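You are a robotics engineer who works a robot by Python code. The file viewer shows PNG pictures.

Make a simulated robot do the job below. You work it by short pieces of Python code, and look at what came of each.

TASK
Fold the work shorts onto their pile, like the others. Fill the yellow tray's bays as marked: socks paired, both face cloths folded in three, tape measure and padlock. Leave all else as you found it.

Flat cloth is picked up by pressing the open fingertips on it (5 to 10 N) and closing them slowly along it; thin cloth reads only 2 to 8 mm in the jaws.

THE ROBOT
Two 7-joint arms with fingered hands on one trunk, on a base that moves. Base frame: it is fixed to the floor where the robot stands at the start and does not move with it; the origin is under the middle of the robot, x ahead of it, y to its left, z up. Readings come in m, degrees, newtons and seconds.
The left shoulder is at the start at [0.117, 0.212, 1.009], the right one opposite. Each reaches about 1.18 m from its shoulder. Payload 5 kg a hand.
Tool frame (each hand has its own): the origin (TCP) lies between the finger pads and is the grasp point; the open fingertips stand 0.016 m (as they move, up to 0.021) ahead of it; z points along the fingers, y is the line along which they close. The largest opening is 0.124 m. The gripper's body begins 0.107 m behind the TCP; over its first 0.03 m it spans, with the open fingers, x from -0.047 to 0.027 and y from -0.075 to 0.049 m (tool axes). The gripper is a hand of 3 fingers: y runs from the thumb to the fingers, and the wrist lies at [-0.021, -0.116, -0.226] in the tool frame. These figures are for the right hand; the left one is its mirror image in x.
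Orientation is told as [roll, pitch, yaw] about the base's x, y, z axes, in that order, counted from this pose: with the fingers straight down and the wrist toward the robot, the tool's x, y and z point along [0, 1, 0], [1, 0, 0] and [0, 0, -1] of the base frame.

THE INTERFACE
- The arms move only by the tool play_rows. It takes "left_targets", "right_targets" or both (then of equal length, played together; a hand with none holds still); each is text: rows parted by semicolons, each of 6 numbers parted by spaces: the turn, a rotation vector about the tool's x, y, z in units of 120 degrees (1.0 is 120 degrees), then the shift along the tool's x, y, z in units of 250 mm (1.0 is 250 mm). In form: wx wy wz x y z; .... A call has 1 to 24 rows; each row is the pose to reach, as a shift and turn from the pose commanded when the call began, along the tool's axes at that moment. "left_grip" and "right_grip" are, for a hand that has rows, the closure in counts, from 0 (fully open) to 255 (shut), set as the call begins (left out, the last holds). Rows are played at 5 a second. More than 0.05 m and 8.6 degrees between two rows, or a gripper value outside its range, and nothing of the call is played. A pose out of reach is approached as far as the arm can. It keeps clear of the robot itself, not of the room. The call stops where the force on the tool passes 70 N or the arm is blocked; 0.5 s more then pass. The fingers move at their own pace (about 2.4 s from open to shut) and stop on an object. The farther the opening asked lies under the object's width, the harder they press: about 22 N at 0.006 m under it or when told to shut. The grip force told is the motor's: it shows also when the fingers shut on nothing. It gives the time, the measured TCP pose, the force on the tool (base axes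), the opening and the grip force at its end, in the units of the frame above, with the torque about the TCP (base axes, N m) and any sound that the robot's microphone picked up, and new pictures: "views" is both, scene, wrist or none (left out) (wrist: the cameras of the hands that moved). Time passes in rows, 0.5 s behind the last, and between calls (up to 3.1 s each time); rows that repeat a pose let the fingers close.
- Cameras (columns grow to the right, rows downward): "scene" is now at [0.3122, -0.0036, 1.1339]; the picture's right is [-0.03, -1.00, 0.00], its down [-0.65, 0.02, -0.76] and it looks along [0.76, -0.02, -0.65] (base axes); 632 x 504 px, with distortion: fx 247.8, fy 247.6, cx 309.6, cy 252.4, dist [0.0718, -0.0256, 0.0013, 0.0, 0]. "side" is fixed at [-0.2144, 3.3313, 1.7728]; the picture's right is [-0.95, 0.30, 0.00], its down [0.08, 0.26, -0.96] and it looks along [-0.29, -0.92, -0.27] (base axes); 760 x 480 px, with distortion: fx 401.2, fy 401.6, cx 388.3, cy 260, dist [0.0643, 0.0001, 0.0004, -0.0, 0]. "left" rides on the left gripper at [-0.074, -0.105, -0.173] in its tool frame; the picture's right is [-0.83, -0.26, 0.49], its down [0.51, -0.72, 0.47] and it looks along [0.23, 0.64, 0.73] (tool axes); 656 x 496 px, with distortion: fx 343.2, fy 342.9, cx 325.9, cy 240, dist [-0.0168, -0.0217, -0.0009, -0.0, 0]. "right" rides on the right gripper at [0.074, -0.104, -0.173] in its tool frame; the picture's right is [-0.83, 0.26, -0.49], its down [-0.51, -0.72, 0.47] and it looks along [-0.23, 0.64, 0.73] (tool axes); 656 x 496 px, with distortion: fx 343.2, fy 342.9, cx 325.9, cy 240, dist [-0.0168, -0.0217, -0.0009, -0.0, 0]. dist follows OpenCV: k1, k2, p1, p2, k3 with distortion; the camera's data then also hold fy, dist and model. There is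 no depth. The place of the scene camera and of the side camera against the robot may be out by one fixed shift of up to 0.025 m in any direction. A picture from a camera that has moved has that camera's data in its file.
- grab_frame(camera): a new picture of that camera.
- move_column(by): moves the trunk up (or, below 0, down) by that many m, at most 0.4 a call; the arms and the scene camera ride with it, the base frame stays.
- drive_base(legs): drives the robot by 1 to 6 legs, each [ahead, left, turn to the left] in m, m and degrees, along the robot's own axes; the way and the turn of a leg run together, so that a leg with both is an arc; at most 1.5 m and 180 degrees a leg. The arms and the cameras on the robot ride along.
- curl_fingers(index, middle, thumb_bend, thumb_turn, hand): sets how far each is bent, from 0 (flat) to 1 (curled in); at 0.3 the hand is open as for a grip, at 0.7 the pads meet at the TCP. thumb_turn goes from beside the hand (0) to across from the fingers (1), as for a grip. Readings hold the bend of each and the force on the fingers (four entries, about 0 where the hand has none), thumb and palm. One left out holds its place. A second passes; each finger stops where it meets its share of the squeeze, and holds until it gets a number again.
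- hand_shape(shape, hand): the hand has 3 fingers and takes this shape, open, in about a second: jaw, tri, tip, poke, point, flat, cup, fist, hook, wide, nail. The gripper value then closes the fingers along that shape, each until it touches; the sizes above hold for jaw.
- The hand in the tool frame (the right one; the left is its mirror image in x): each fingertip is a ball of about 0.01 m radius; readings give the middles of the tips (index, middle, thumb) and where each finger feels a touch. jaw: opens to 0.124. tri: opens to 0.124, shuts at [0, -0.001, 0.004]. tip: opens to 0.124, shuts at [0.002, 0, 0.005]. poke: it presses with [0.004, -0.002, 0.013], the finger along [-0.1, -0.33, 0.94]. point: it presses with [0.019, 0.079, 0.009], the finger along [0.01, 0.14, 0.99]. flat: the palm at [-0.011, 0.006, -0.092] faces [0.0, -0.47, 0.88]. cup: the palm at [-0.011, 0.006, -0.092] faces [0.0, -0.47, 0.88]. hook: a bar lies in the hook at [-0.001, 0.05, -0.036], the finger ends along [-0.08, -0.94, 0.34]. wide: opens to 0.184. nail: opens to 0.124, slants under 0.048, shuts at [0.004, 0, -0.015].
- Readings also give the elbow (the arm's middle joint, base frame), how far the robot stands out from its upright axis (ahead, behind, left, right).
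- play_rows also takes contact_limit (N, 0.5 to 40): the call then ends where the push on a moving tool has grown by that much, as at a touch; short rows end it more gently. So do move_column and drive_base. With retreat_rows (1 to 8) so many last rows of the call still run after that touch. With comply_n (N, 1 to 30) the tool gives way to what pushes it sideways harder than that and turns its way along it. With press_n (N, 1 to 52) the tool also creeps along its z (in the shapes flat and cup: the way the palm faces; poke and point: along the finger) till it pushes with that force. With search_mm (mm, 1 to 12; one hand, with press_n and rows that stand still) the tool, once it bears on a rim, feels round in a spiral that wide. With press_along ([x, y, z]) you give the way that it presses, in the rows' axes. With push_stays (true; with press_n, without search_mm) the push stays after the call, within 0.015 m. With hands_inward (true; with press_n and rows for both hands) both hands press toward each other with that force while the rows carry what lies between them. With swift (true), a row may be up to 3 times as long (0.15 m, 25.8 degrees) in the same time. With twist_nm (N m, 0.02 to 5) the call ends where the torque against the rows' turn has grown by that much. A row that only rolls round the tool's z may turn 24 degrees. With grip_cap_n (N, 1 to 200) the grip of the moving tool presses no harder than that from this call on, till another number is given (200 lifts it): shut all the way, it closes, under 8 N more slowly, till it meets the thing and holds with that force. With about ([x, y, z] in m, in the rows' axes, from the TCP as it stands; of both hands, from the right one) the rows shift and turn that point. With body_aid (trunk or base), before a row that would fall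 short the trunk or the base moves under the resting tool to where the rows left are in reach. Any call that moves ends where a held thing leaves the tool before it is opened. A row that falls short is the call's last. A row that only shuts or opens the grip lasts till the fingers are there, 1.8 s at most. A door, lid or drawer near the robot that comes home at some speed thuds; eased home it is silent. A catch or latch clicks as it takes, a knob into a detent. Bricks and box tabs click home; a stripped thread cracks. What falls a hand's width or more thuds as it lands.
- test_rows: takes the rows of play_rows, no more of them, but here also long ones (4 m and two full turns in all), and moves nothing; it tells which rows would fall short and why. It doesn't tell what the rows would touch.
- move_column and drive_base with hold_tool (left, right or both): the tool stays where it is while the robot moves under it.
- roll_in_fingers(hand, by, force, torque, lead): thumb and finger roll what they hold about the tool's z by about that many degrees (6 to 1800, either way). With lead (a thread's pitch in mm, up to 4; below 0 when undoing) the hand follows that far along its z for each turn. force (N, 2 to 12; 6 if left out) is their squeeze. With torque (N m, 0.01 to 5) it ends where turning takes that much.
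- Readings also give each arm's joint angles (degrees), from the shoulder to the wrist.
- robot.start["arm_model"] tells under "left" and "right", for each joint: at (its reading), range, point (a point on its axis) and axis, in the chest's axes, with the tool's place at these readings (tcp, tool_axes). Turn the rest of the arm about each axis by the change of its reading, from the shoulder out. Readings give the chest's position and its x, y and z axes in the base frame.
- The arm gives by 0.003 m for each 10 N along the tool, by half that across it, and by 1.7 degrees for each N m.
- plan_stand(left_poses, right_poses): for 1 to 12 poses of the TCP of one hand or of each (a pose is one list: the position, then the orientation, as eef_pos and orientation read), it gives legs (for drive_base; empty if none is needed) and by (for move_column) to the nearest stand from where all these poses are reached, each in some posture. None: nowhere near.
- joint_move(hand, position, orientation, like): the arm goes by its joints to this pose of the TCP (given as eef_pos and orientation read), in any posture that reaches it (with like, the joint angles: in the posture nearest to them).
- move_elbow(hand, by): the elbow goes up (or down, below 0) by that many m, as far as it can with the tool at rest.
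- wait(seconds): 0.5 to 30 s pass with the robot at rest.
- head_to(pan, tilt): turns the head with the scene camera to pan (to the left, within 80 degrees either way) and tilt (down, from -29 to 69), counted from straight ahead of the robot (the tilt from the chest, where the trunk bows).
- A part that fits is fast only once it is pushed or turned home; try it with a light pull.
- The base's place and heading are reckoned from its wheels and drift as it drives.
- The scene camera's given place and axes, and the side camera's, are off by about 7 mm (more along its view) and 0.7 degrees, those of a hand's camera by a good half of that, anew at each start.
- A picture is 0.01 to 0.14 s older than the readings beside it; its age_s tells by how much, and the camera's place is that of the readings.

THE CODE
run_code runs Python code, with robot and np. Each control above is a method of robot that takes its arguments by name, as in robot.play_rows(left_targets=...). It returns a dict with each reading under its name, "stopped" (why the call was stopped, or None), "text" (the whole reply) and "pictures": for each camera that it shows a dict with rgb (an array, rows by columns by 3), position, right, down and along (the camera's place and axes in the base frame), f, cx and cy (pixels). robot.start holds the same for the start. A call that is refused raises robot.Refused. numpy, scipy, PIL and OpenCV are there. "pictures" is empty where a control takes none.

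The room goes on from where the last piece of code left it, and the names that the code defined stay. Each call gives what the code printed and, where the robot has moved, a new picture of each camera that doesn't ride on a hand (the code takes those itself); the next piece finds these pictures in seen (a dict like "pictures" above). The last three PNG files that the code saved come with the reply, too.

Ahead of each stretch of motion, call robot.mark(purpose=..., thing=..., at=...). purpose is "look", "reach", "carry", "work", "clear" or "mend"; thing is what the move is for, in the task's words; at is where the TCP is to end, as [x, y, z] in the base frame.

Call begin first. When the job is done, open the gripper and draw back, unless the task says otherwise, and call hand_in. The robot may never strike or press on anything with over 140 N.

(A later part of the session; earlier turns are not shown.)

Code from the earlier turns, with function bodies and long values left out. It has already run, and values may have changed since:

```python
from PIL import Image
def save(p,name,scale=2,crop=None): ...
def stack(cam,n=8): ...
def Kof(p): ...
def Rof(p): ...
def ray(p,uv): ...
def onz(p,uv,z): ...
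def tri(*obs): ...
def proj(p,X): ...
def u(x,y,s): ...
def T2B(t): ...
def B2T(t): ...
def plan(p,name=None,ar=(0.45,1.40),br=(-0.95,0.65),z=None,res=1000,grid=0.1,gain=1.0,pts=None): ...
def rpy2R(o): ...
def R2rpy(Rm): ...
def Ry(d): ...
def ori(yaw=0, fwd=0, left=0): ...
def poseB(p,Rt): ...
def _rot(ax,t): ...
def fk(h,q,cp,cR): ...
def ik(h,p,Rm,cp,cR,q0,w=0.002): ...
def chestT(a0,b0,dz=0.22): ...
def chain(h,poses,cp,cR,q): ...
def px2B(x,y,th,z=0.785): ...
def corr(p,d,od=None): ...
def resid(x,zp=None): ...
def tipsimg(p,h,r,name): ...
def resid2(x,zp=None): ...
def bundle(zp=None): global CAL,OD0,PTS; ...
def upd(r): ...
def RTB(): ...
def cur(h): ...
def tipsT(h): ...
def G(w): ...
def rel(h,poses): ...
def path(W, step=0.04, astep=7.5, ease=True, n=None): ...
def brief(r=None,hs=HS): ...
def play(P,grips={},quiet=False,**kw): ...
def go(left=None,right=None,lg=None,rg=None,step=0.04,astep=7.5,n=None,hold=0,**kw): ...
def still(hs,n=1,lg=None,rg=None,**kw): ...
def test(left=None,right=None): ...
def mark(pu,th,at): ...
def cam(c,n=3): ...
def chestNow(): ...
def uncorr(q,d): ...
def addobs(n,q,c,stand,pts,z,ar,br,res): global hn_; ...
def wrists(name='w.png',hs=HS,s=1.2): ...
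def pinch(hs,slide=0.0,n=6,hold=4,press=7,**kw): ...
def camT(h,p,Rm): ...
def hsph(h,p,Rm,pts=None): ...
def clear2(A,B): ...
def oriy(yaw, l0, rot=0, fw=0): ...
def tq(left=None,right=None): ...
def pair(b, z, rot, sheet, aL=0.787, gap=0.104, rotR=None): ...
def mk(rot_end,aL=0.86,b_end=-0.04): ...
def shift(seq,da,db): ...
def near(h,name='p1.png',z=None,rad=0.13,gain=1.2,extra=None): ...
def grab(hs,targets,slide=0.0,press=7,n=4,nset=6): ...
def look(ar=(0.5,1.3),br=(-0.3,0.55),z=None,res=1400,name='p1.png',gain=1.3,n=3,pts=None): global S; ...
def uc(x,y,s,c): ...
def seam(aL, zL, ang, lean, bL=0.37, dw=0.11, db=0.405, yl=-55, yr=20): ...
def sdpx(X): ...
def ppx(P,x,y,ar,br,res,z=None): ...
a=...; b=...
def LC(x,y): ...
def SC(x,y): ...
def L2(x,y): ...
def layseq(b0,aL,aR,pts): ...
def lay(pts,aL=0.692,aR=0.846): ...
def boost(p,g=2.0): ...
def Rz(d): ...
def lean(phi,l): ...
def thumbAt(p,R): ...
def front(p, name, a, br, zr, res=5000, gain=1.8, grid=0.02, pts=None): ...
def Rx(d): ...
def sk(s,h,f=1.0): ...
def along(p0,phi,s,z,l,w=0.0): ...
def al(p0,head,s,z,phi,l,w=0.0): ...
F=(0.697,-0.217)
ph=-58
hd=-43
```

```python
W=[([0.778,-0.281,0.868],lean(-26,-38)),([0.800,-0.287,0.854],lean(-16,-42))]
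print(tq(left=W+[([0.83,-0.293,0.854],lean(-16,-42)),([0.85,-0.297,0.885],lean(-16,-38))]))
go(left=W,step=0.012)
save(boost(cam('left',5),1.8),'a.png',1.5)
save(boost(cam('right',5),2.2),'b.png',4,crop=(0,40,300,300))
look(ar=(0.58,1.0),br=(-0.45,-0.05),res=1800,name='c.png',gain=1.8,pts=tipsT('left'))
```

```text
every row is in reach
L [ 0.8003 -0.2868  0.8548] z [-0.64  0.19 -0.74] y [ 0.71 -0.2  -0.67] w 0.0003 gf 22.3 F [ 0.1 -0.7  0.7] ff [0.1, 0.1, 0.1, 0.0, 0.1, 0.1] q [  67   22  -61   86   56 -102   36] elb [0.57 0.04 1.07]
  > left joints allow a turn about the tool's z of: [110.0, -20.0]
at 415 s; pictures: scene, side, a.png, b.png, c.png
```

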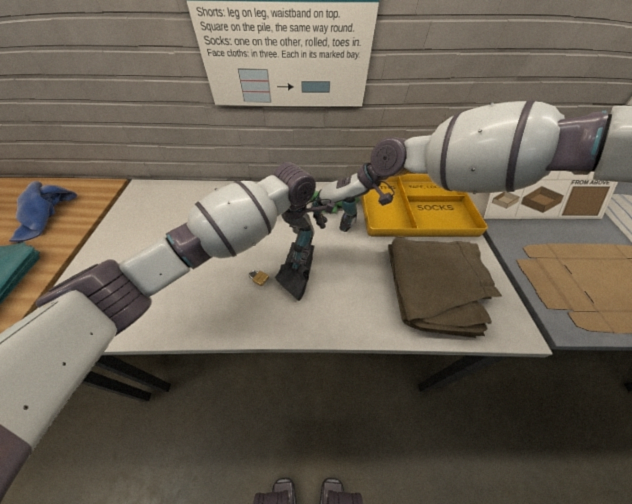

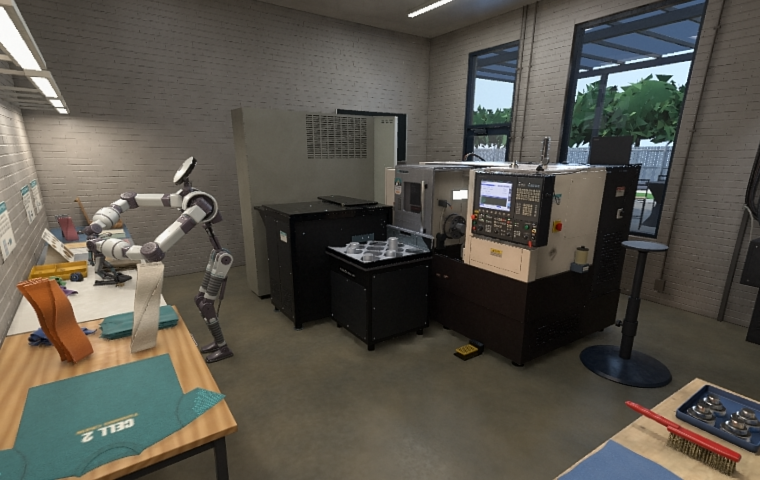

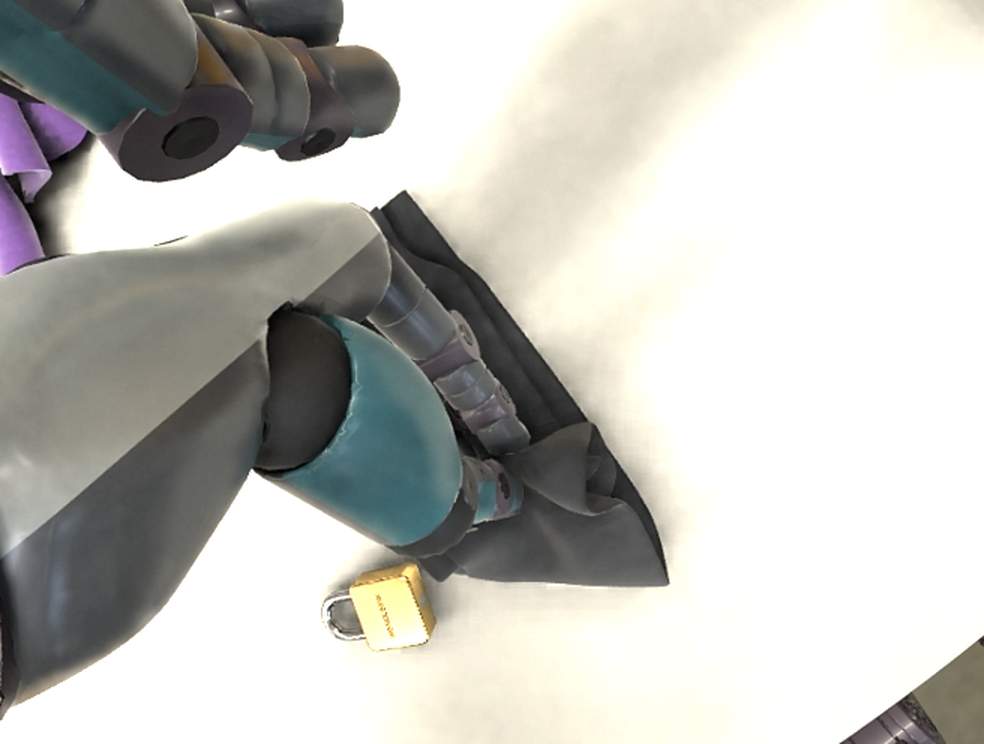

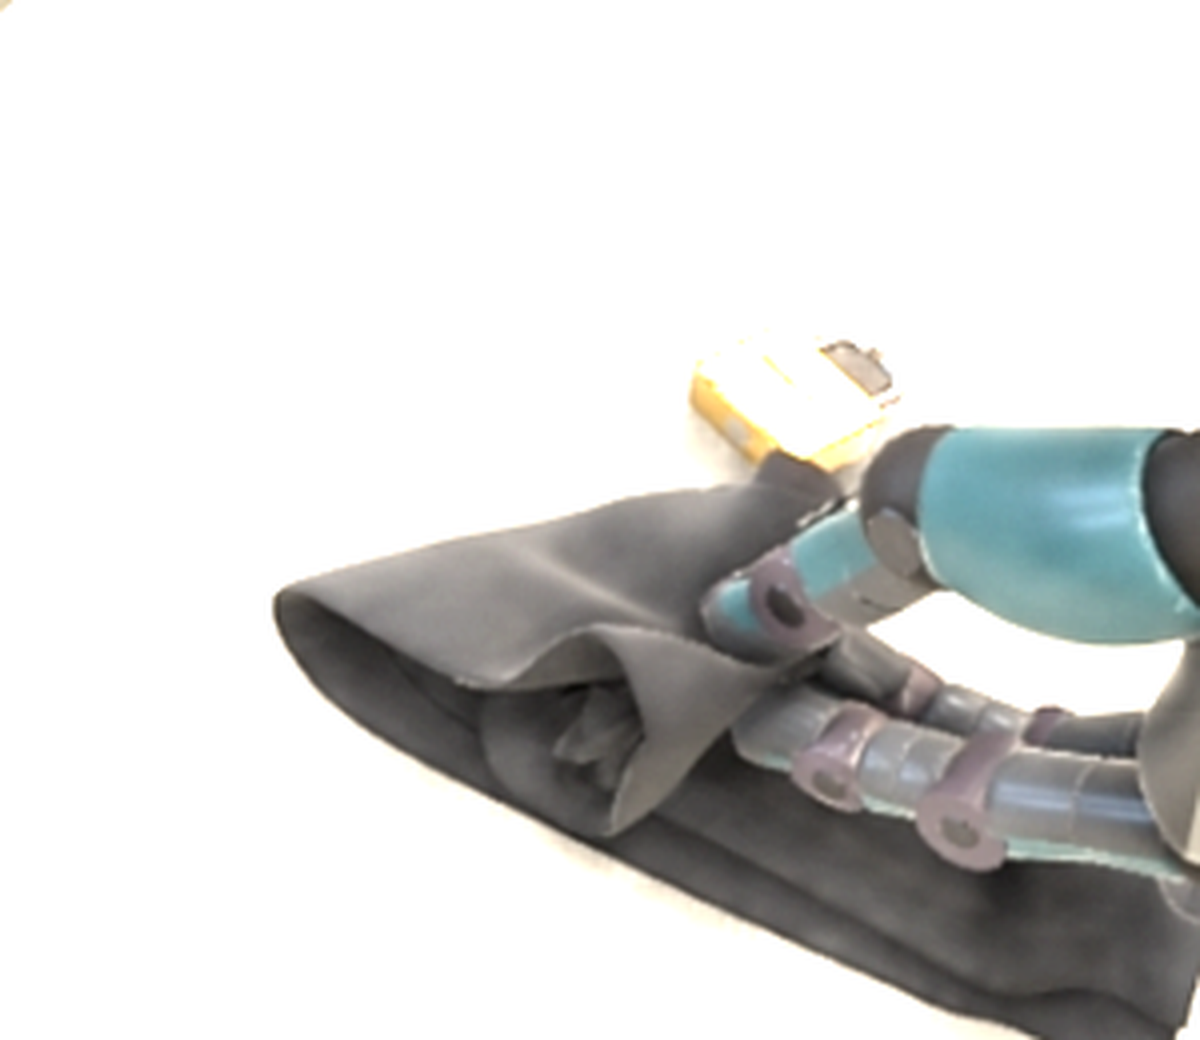

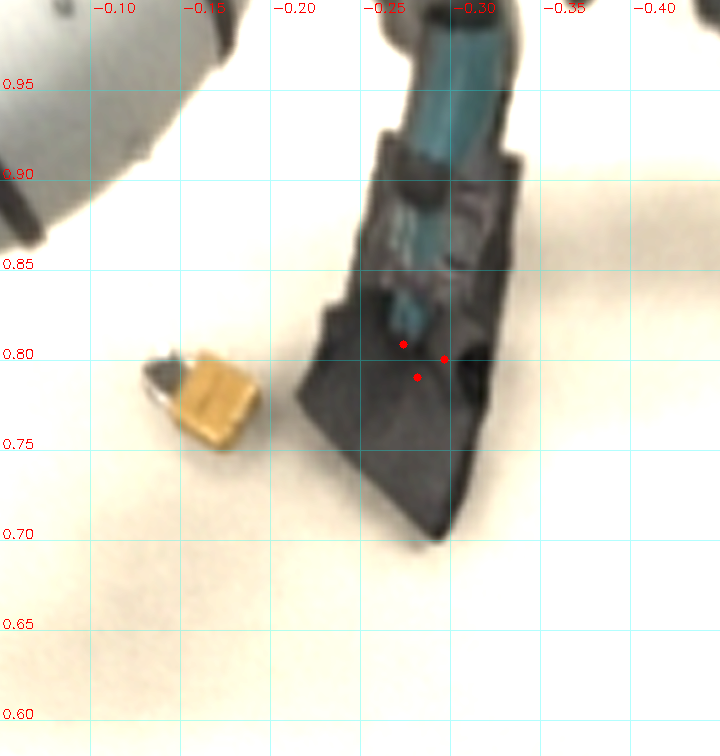

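```python
mark('clear','socks',[0.745,-0.262,0.90])
still(['left'],n=2,lg=G(0.024),quiet=True)
L=[([0.825,-0.292,0.854],lean(-16,-42)),([0.845,-0.296,0.882],lean(-16,-38)),([0.80,-0.28,0.915],lean(-22,-14)),([0.742,-0.258,0.905],lean(-30,10))]
Rr=[([0.89,-0.43,0.935],ori(75)),([0.90,-0.46,0.94],ori(75)),([0.905,-0.475,0.94],ori(75)),([0.905,-0.48,0.94],ori(75))]
print(tq(left=L,right=Rr))
go(left=L,right=Rr,step=0.025)
save(boost(cam('left',5),1.8),'a.png',1.5)
save(boost(cam('right',5),2.2),'b.png',4,crop=(0,20,300,280))
look(ar=(0.58,1.0),br=(-0.45,-0.05),res=1800,name='c.png',gain=1.8,pts=tipsT('left'))
```

```text
every row is in reach
L [ 0.7416 -0.259   0.9057] z [ 0.15 -0.09 -0.98] y [ 0.85 -0.49  0.18] w 0.0245 gf 0.1 F [-0.   0.2 -0.2] ff [0.0, 0.0, 0.1, 0.0, 0.0, 0.0] q [ 48  48 -57 127  24 -61  41] elb [0.41 0.22 1.06]
R [ 0.9045 -0.4803  0.9407] z [-0. -0. -1.] y [ 0.26  0.97 -0.  ] w 0.0408 gf 0.0 F [ 0.2 -0.4 -0.1] ff [0.1, 0.0, 0.0, 0.0, 0.0, 0.1] q [ 105   45 -110   88  120  -41  -50] elb [ 0.57 -0.85  1.32]
  > left joints allow a turn about the tool's z of: [230.0, -120.0]
  > right joints allow a turn about the tool's z of: [20.0, -140.0]
at 419 s; pictures: scene, side, a.png, b.png, c.png
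```

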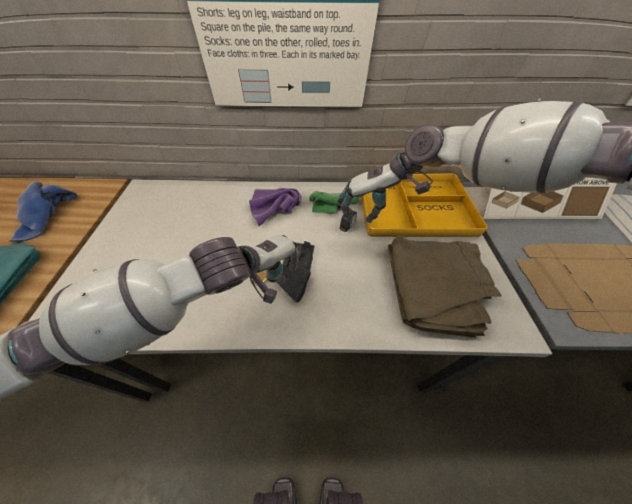

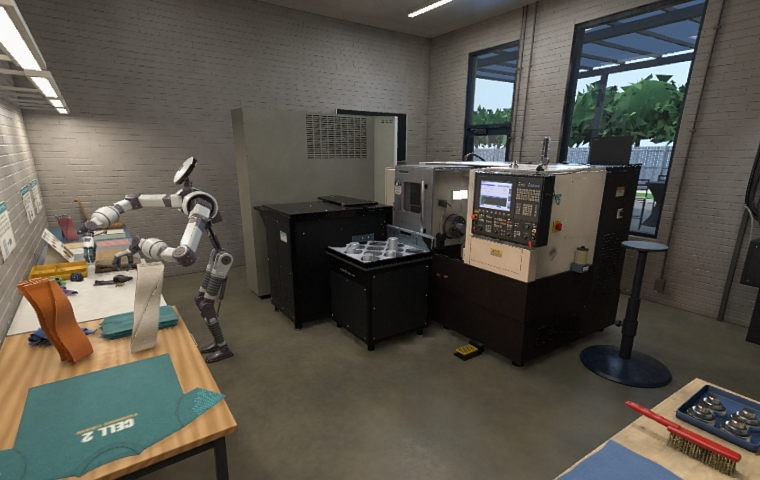

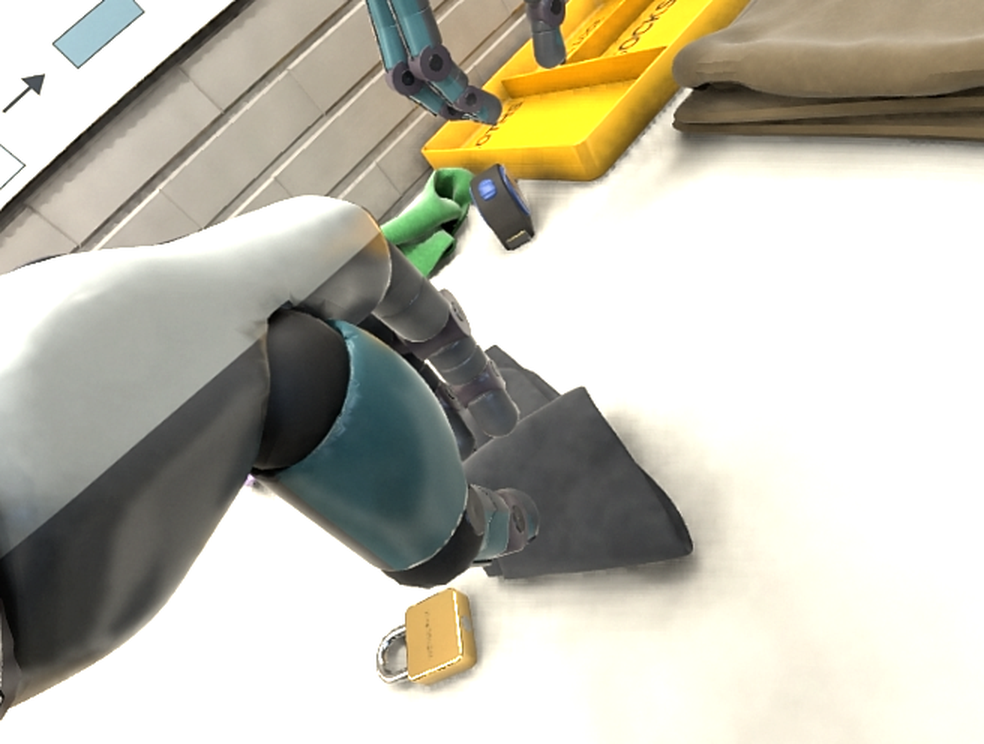

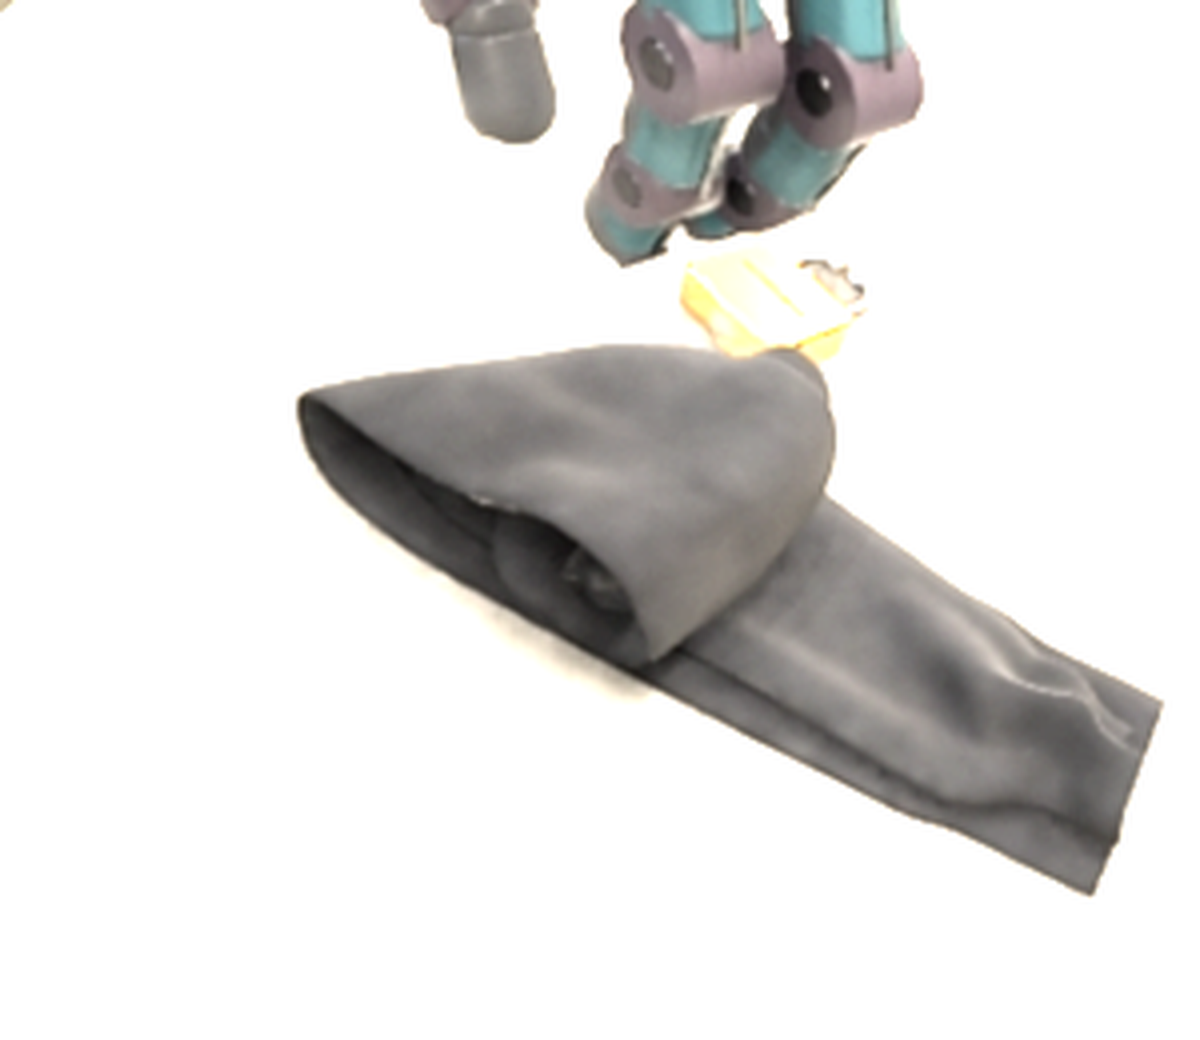

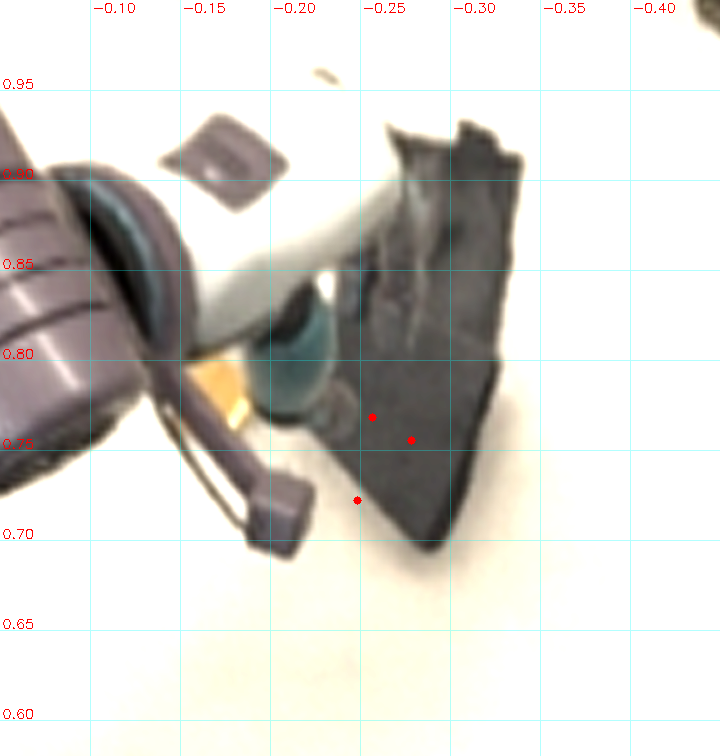

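```python
PL=cam('left',5); PR=cam('right',5)
for nm,ul,ur in [('rear right',(692/1.5,548/1.5),(300/4,400/4+20)),('front right',(582/1.5,388/1.5),(652/4,660/4+20))]:
    print(nm,B2T(tri((PL,ul),(PR,ur))) if True else 0)
a=plan(PL,None,ar=(0.65,0.95),br=(-0.40,-0.15),res=2600,grid=0.025,z=0.825,gain=2.2,pts=tipsT('left'))
b=plan(PR,None,ar=(0.65,0.95),br=(-0.40,-0.15),res=2600,grid=0.025,z=0.815,gain=2.2)
Image.fromarray(np.hstack([a,b])).save('a.png')
```

```text
Traceback (most recent call last):
  File "code127", line 3, in <module>
    print(nm,B2T(tri((PL,ul),(PR,ur))) if True else 0)
             ~~~^^^^^^^^^^^^^^^^^^^^^^
  File "code5", line 10, in B2T
    t=np.asarray(t,float); c,s=np.cos(TH),np.sin(TH); o=t.copy()
ValueError: setting an array element with a sequence. The requested array has an inhomogeneous shape after 1 dimensions. The detected shape was (2,) + inhomogeneous part.
at 419 s; pictures: none, as the robot has not moved
```

```python
for nm,ul,ur in [('rear right',(692/1.5,548/1.5),(300/4,400/4+20)),('front right',(582/1.5,388/1.5),(652/4,660/4+20))]:
    X,e=tri((PL,ul),(PR,ur)); print(nm,B2T(X).round(3),e)
a=plan(PL,None,ar=(0.65,0.95),br=(-0.40,-0.15),res=2600,grid=0.025,z=0.825,gain=2.2,pts=tipsT('left'))
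b=plan(PR,None,ar=(0.65,0.95),br=(-0.40,-0.15),res=2600,grid=0.025,z=0.815,gain=2.2)
Image.fromarray(np.hstack([a,b])).save('a.png')
```

```text
rear right [ 0.69  -0.294  0.813] [0.0058, 0.0058]
front right [ 0.787 -0.337  0.825] [0.0092, 0.0092]
at 419 s; pictures: a.png
```

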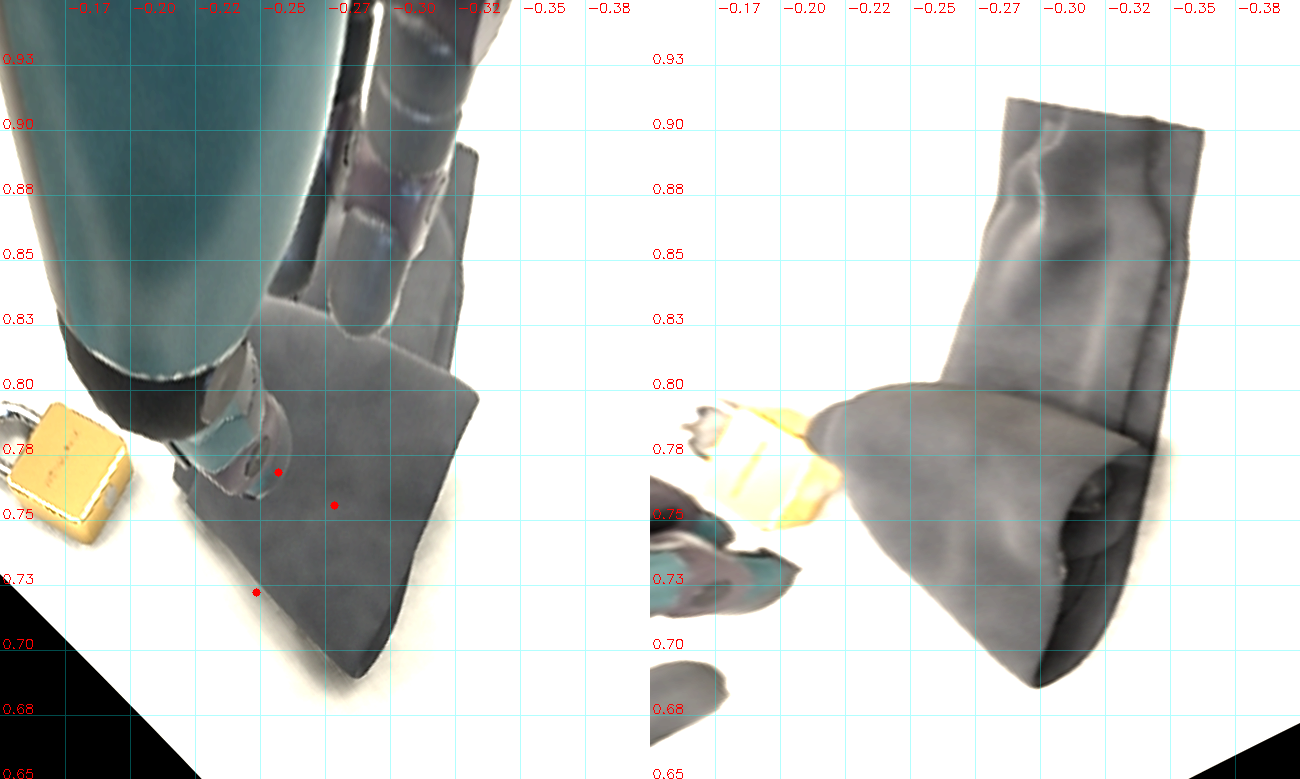

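```python
F=(0.739,-0.263); ph=-38
mark('reach','socks',al(F,ph,0,0.826,ph,12)[0])
W=[([0.748,-0.268,0.847],lean(-36,6)),([0.768,-0.275,0.869],lean(-28,-8)),([0.792,-0.282,0.884],lean(-20,-20)),([0.822,-0.289,0.880],lean(-11,-33)),([0.852,-0.295,0.858],lean(-4,-42)),([0.88,-0.297,0.858],lean(-4,-42)),([0.90,-0.298,0.885],lean(-4,-38))]
print(tq(left=[al(F,ph,0,0.826,ph,12)]+W))
go(left=[al(F,ph,-0.001,0.86,ph,12)],lg=G(0.04),quiet=True)
go(left=[al(F,ph,0,0.826,ph,12)],contact_limit=4,step=0.012)
near('left','a.png',z=0.825,rad=0.1,gain=1.8)
save(boost(cam('right',5),2.2),'b.png',4,crop=(0,20,300,280))
```

```text
every row is in reach
STOPPED: stopped in row 4 (left hand): the force on the tool changed by as much as was asked; the commanded pose now lies on the row's line, as far along as the tool got
L [ 0.7393 -0.2639  0.8284] z [ 0.17 -0.13 -0.98] y [ 0.77 -0.6   0.21] w 0.0408 gf 0.0 F [-0.  -0.1  2.4] ff [0.0, 0.0, 0.0, 0.1, 0.0, 0.0] q [ 44  48 -60 120  24 -46  32] elb [0.39 0.22 1.04]
  > left joints allow a turn about the tool's z of: [250.0, -140.0]
at 422 s; pictures: scene, side, a.png, b.png
```

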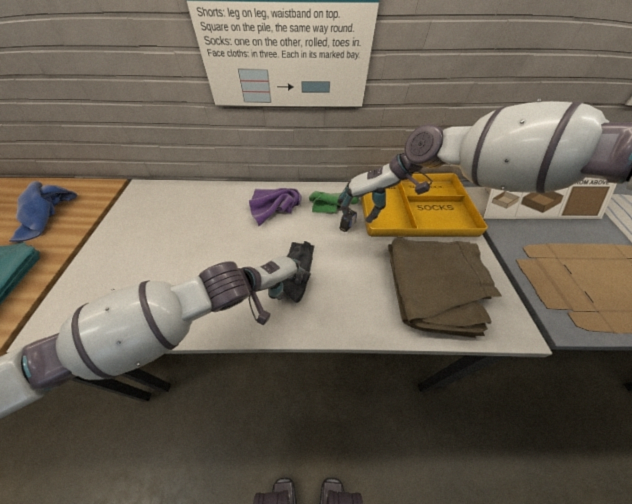

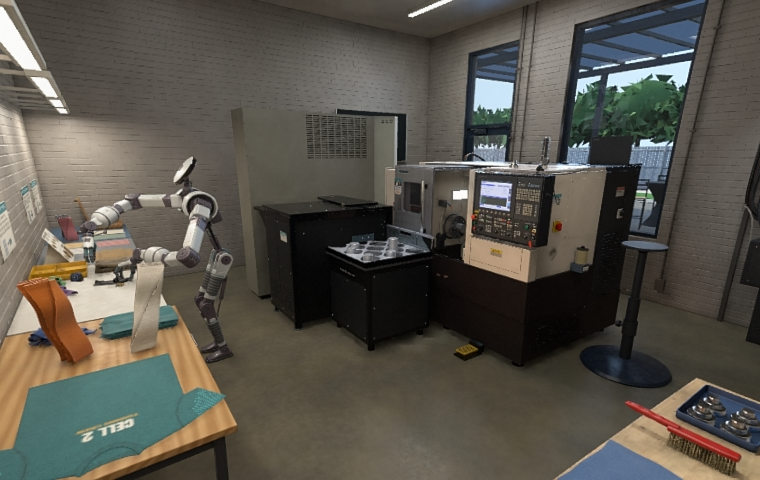

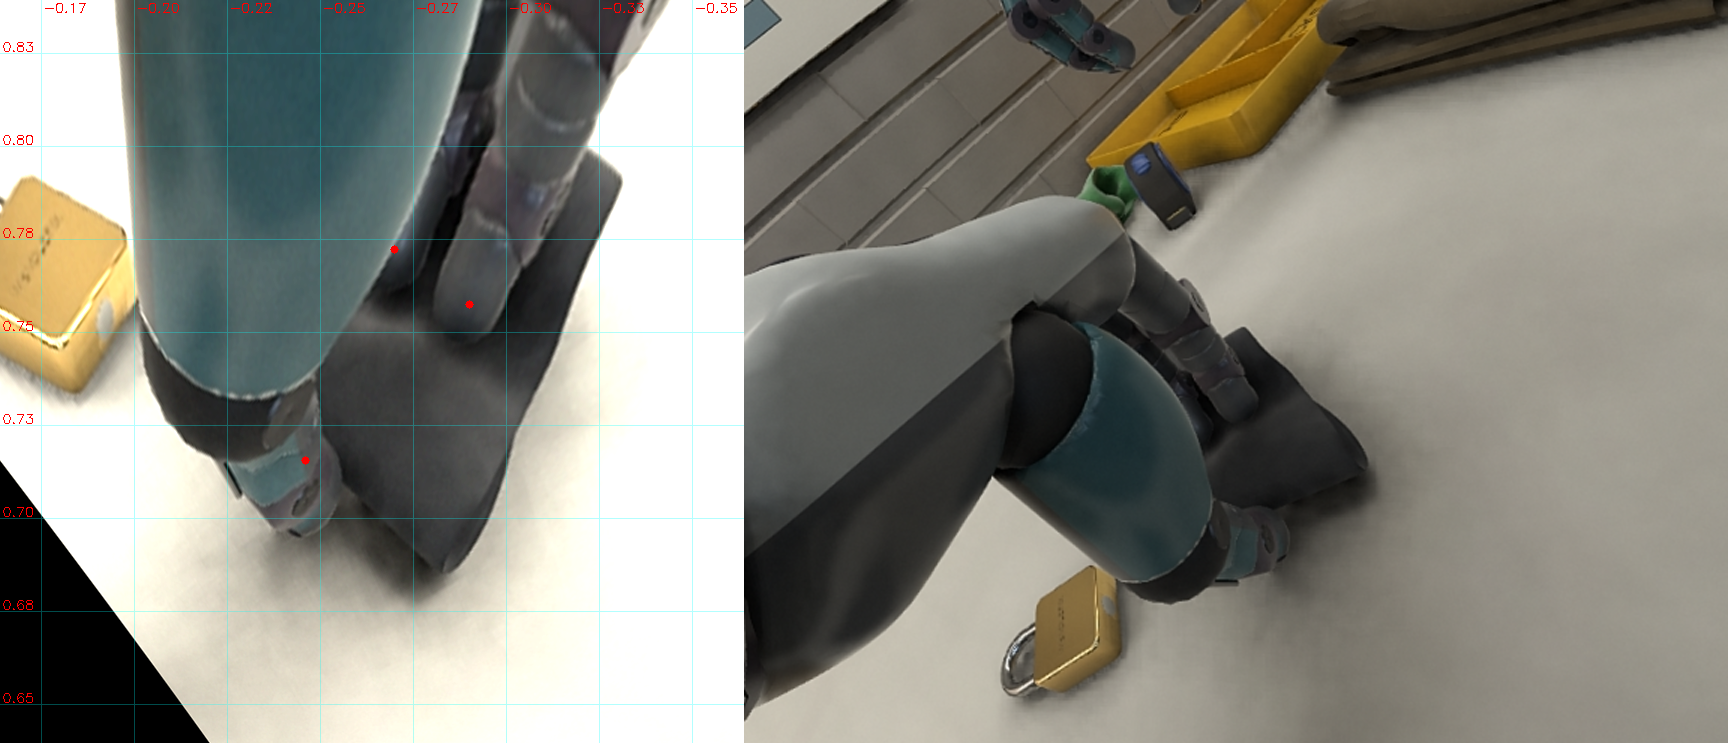

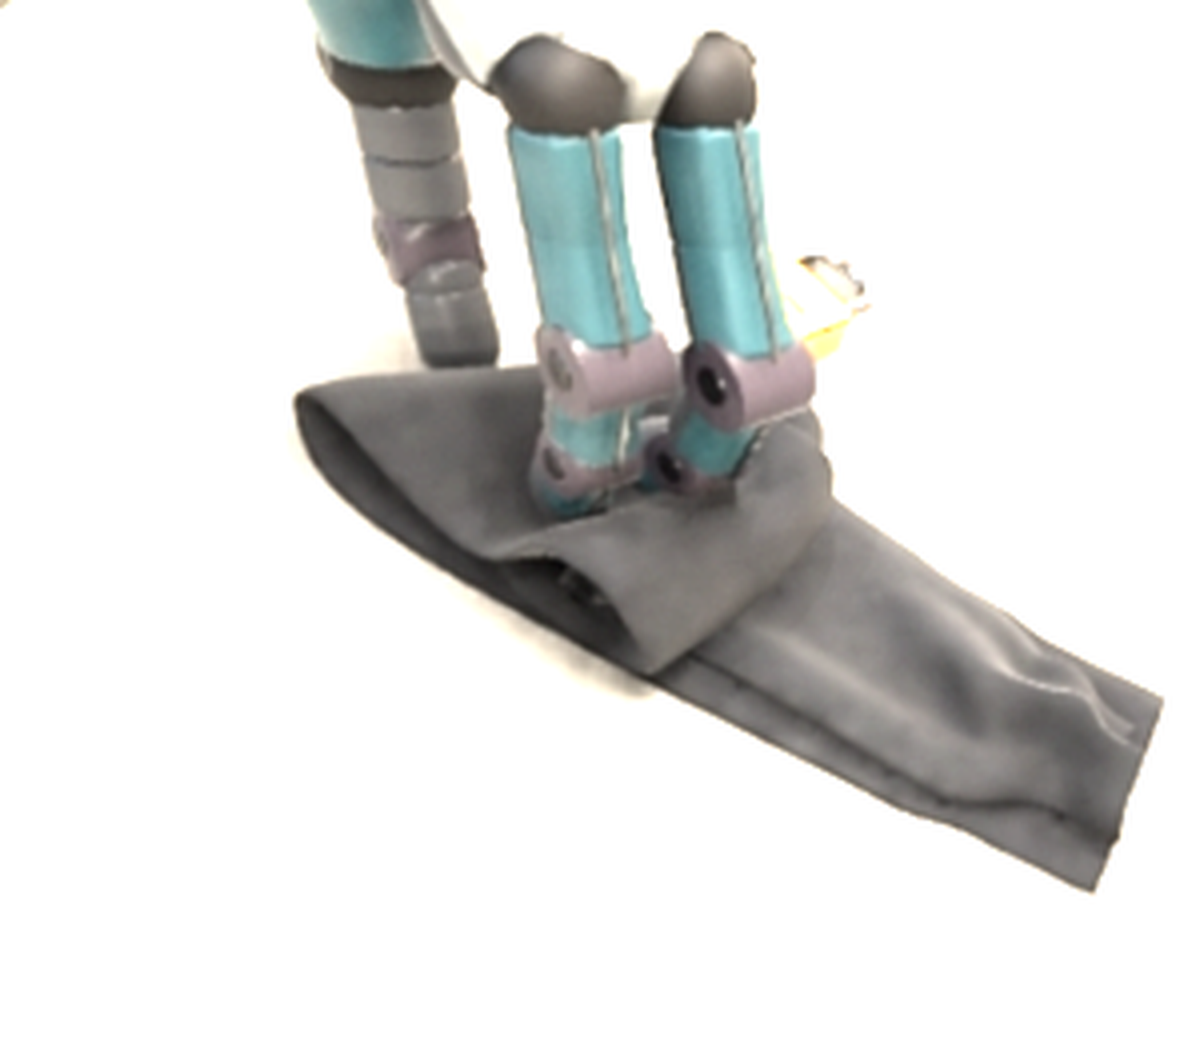

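```python
still(['left'],n=6,lg=255)
mark('work','socks',[0.852,-0.295,0.858])
go(left=W[:4],step=0.012)
save(boost(cam('left',5),1.8),'a.png',1.5)
save(boost(cam('right',5),2.2),'b.png',4,crop=(0,20,300,280))
look(ar=(0.62,1.0),br=(-0.45,-0.05),res=1800,name='c.png',gain=1.8,pts=tipsT('left'))
```

```text
L [ 0.7392 -0.264   0.8293] z [ 0.17 -0.13 -0.98] y [ 0.77 -0.6   0.21] w 0.0 gf 0.0 F [ 0.8 -0.9  4.1] ff [0.1, 0.1, 0.0, 0.0, 0.0, 0.0] q [ 44  48 -60 120  24 -46  32] elb [0.39 0.22 1.05]
  > left_mean force: [0.51, -0.29, 2.75]
  > right_mean force: [0.15, -0.15, -0.06]
  > left joints allow a turn about the tool's z of: [250.0, -140.0]
L [ 0.8223 -0.2889  0.8779] z [-0.54  0.1  -0.84] y [ 0.82 -0.16 -0.54] w 0.0 gf 22.4 F [ 0.2 -0.4 -0.1] ff [0.0, 0.0, 0.1, 0.0, 0.0, 0.0] q [ 67  25 -60  91  52 -97  42] elb [0.57 0.06 1.07]
  > left joints allow a turn about the tool's z of: [130.0, -70.0]
at 427 s; pictures: scene, side, a.png, b.png, c.png
```

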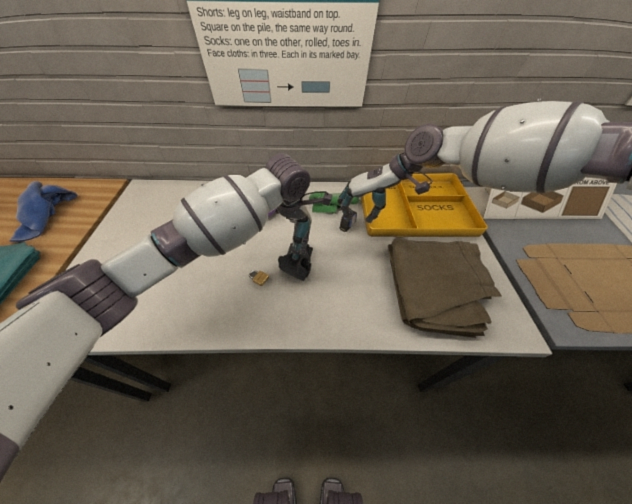

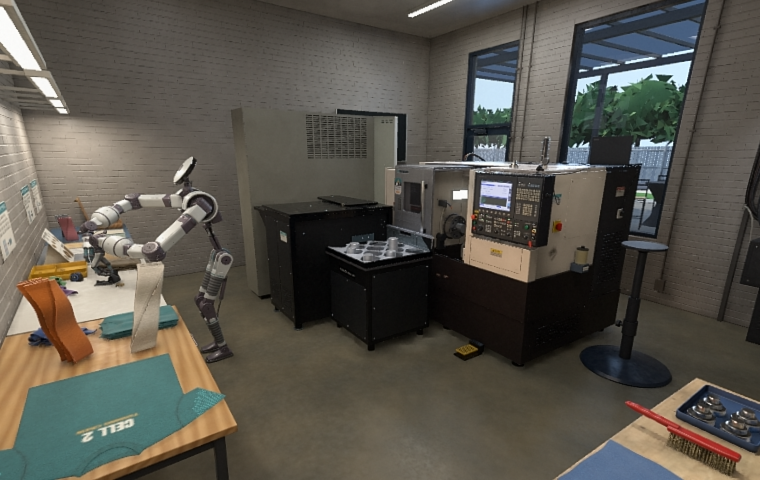

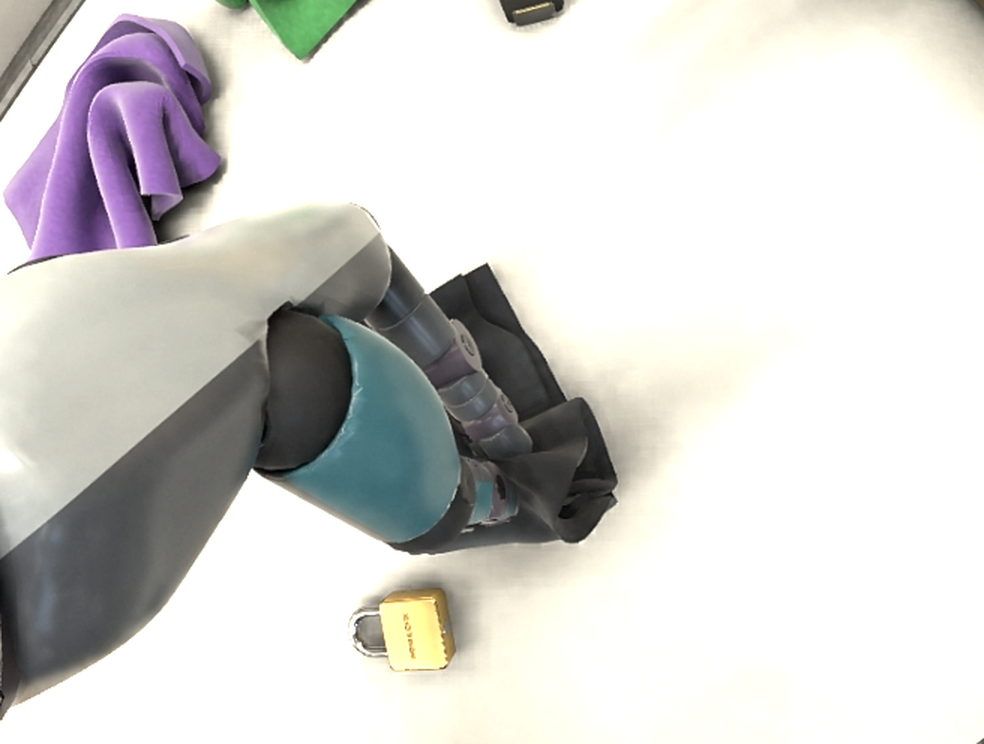

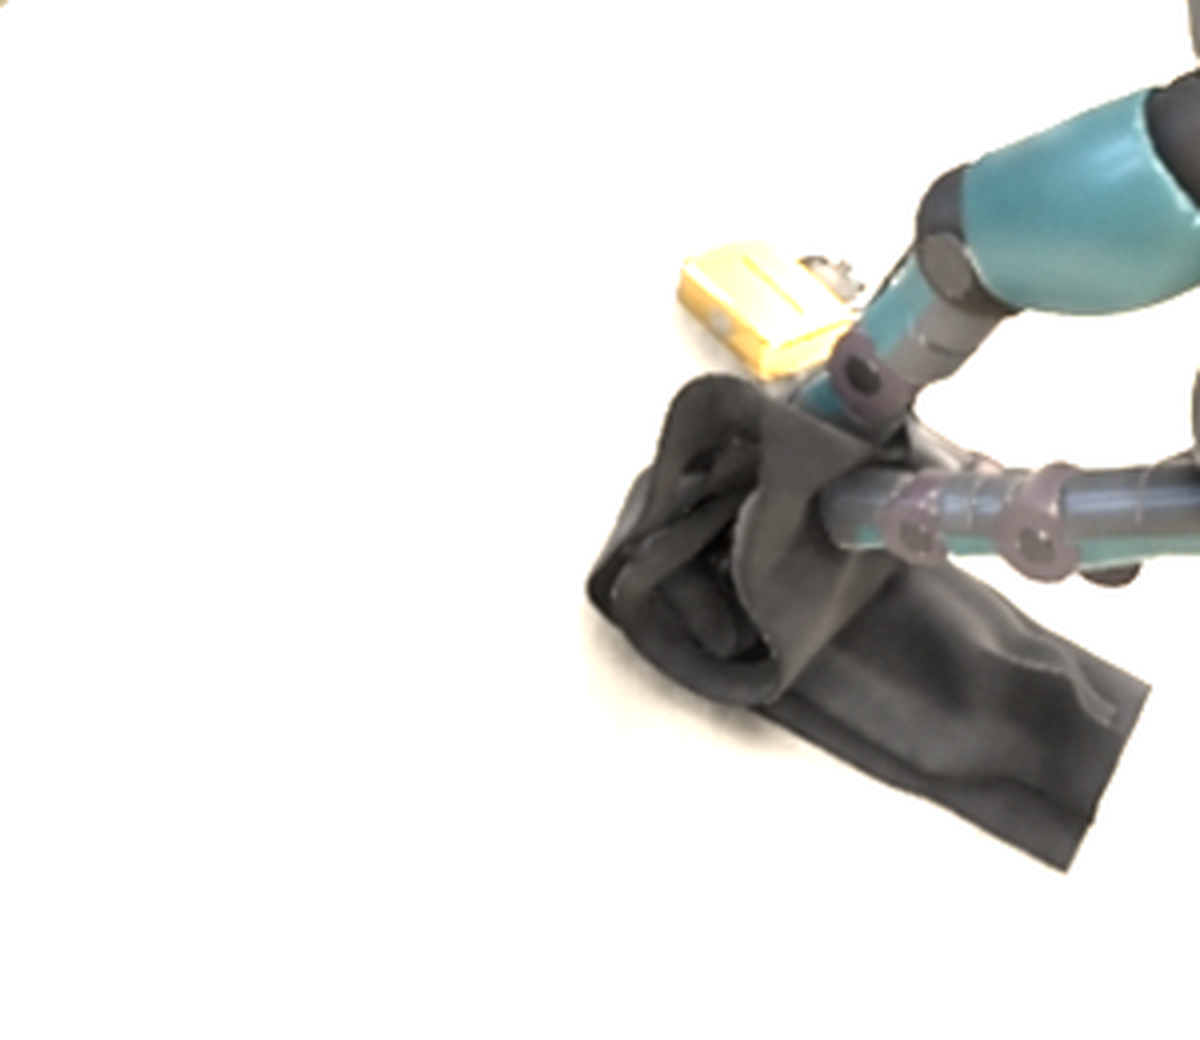

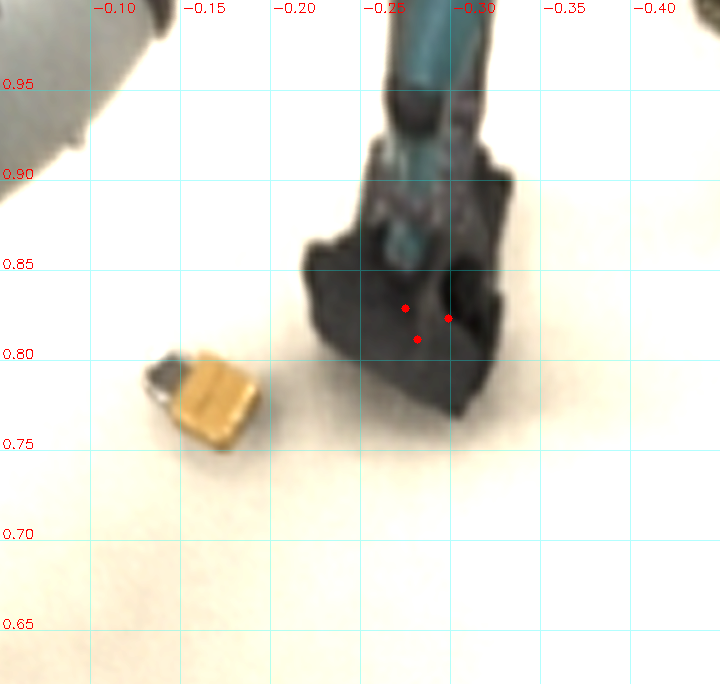

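```python
go(left=[([0.842,-0.296,0.868],lean(-6,-39)),([0.858,-0.300,0.854],lean(-2,-43))],step=0.012)
save(boost(cam('left',5),1.8),'a.png',1.5)
save(boost(cam('right',5),2.2),'b.png',4,crop=(0,20,300,280))
look(ar=(0.62,1.0),br=(-0.45,-0.05),res=1800,name='c.png',gain=1.8,pts=tipsT('left'))
```

```text
L [ 0.858  -0.2986  0.8545] z [-0.68  0.03 -0.73] y [ 0.73 -0.03 -0.68] w 0.0 gf 21.9 F [ 0.  -0.9  0.5] ff [0.1, 0.0, 0.0, 0.0, 0.0, 0.1] q [  70   18  -58   74   56 -100   43] elb [0.59 0.01 1.08]
  > left joints allow a turn about the tool's z of: [100.0, -60.0]
at 429 s; pictures: scene, side, a.png, b.png, c.png
```

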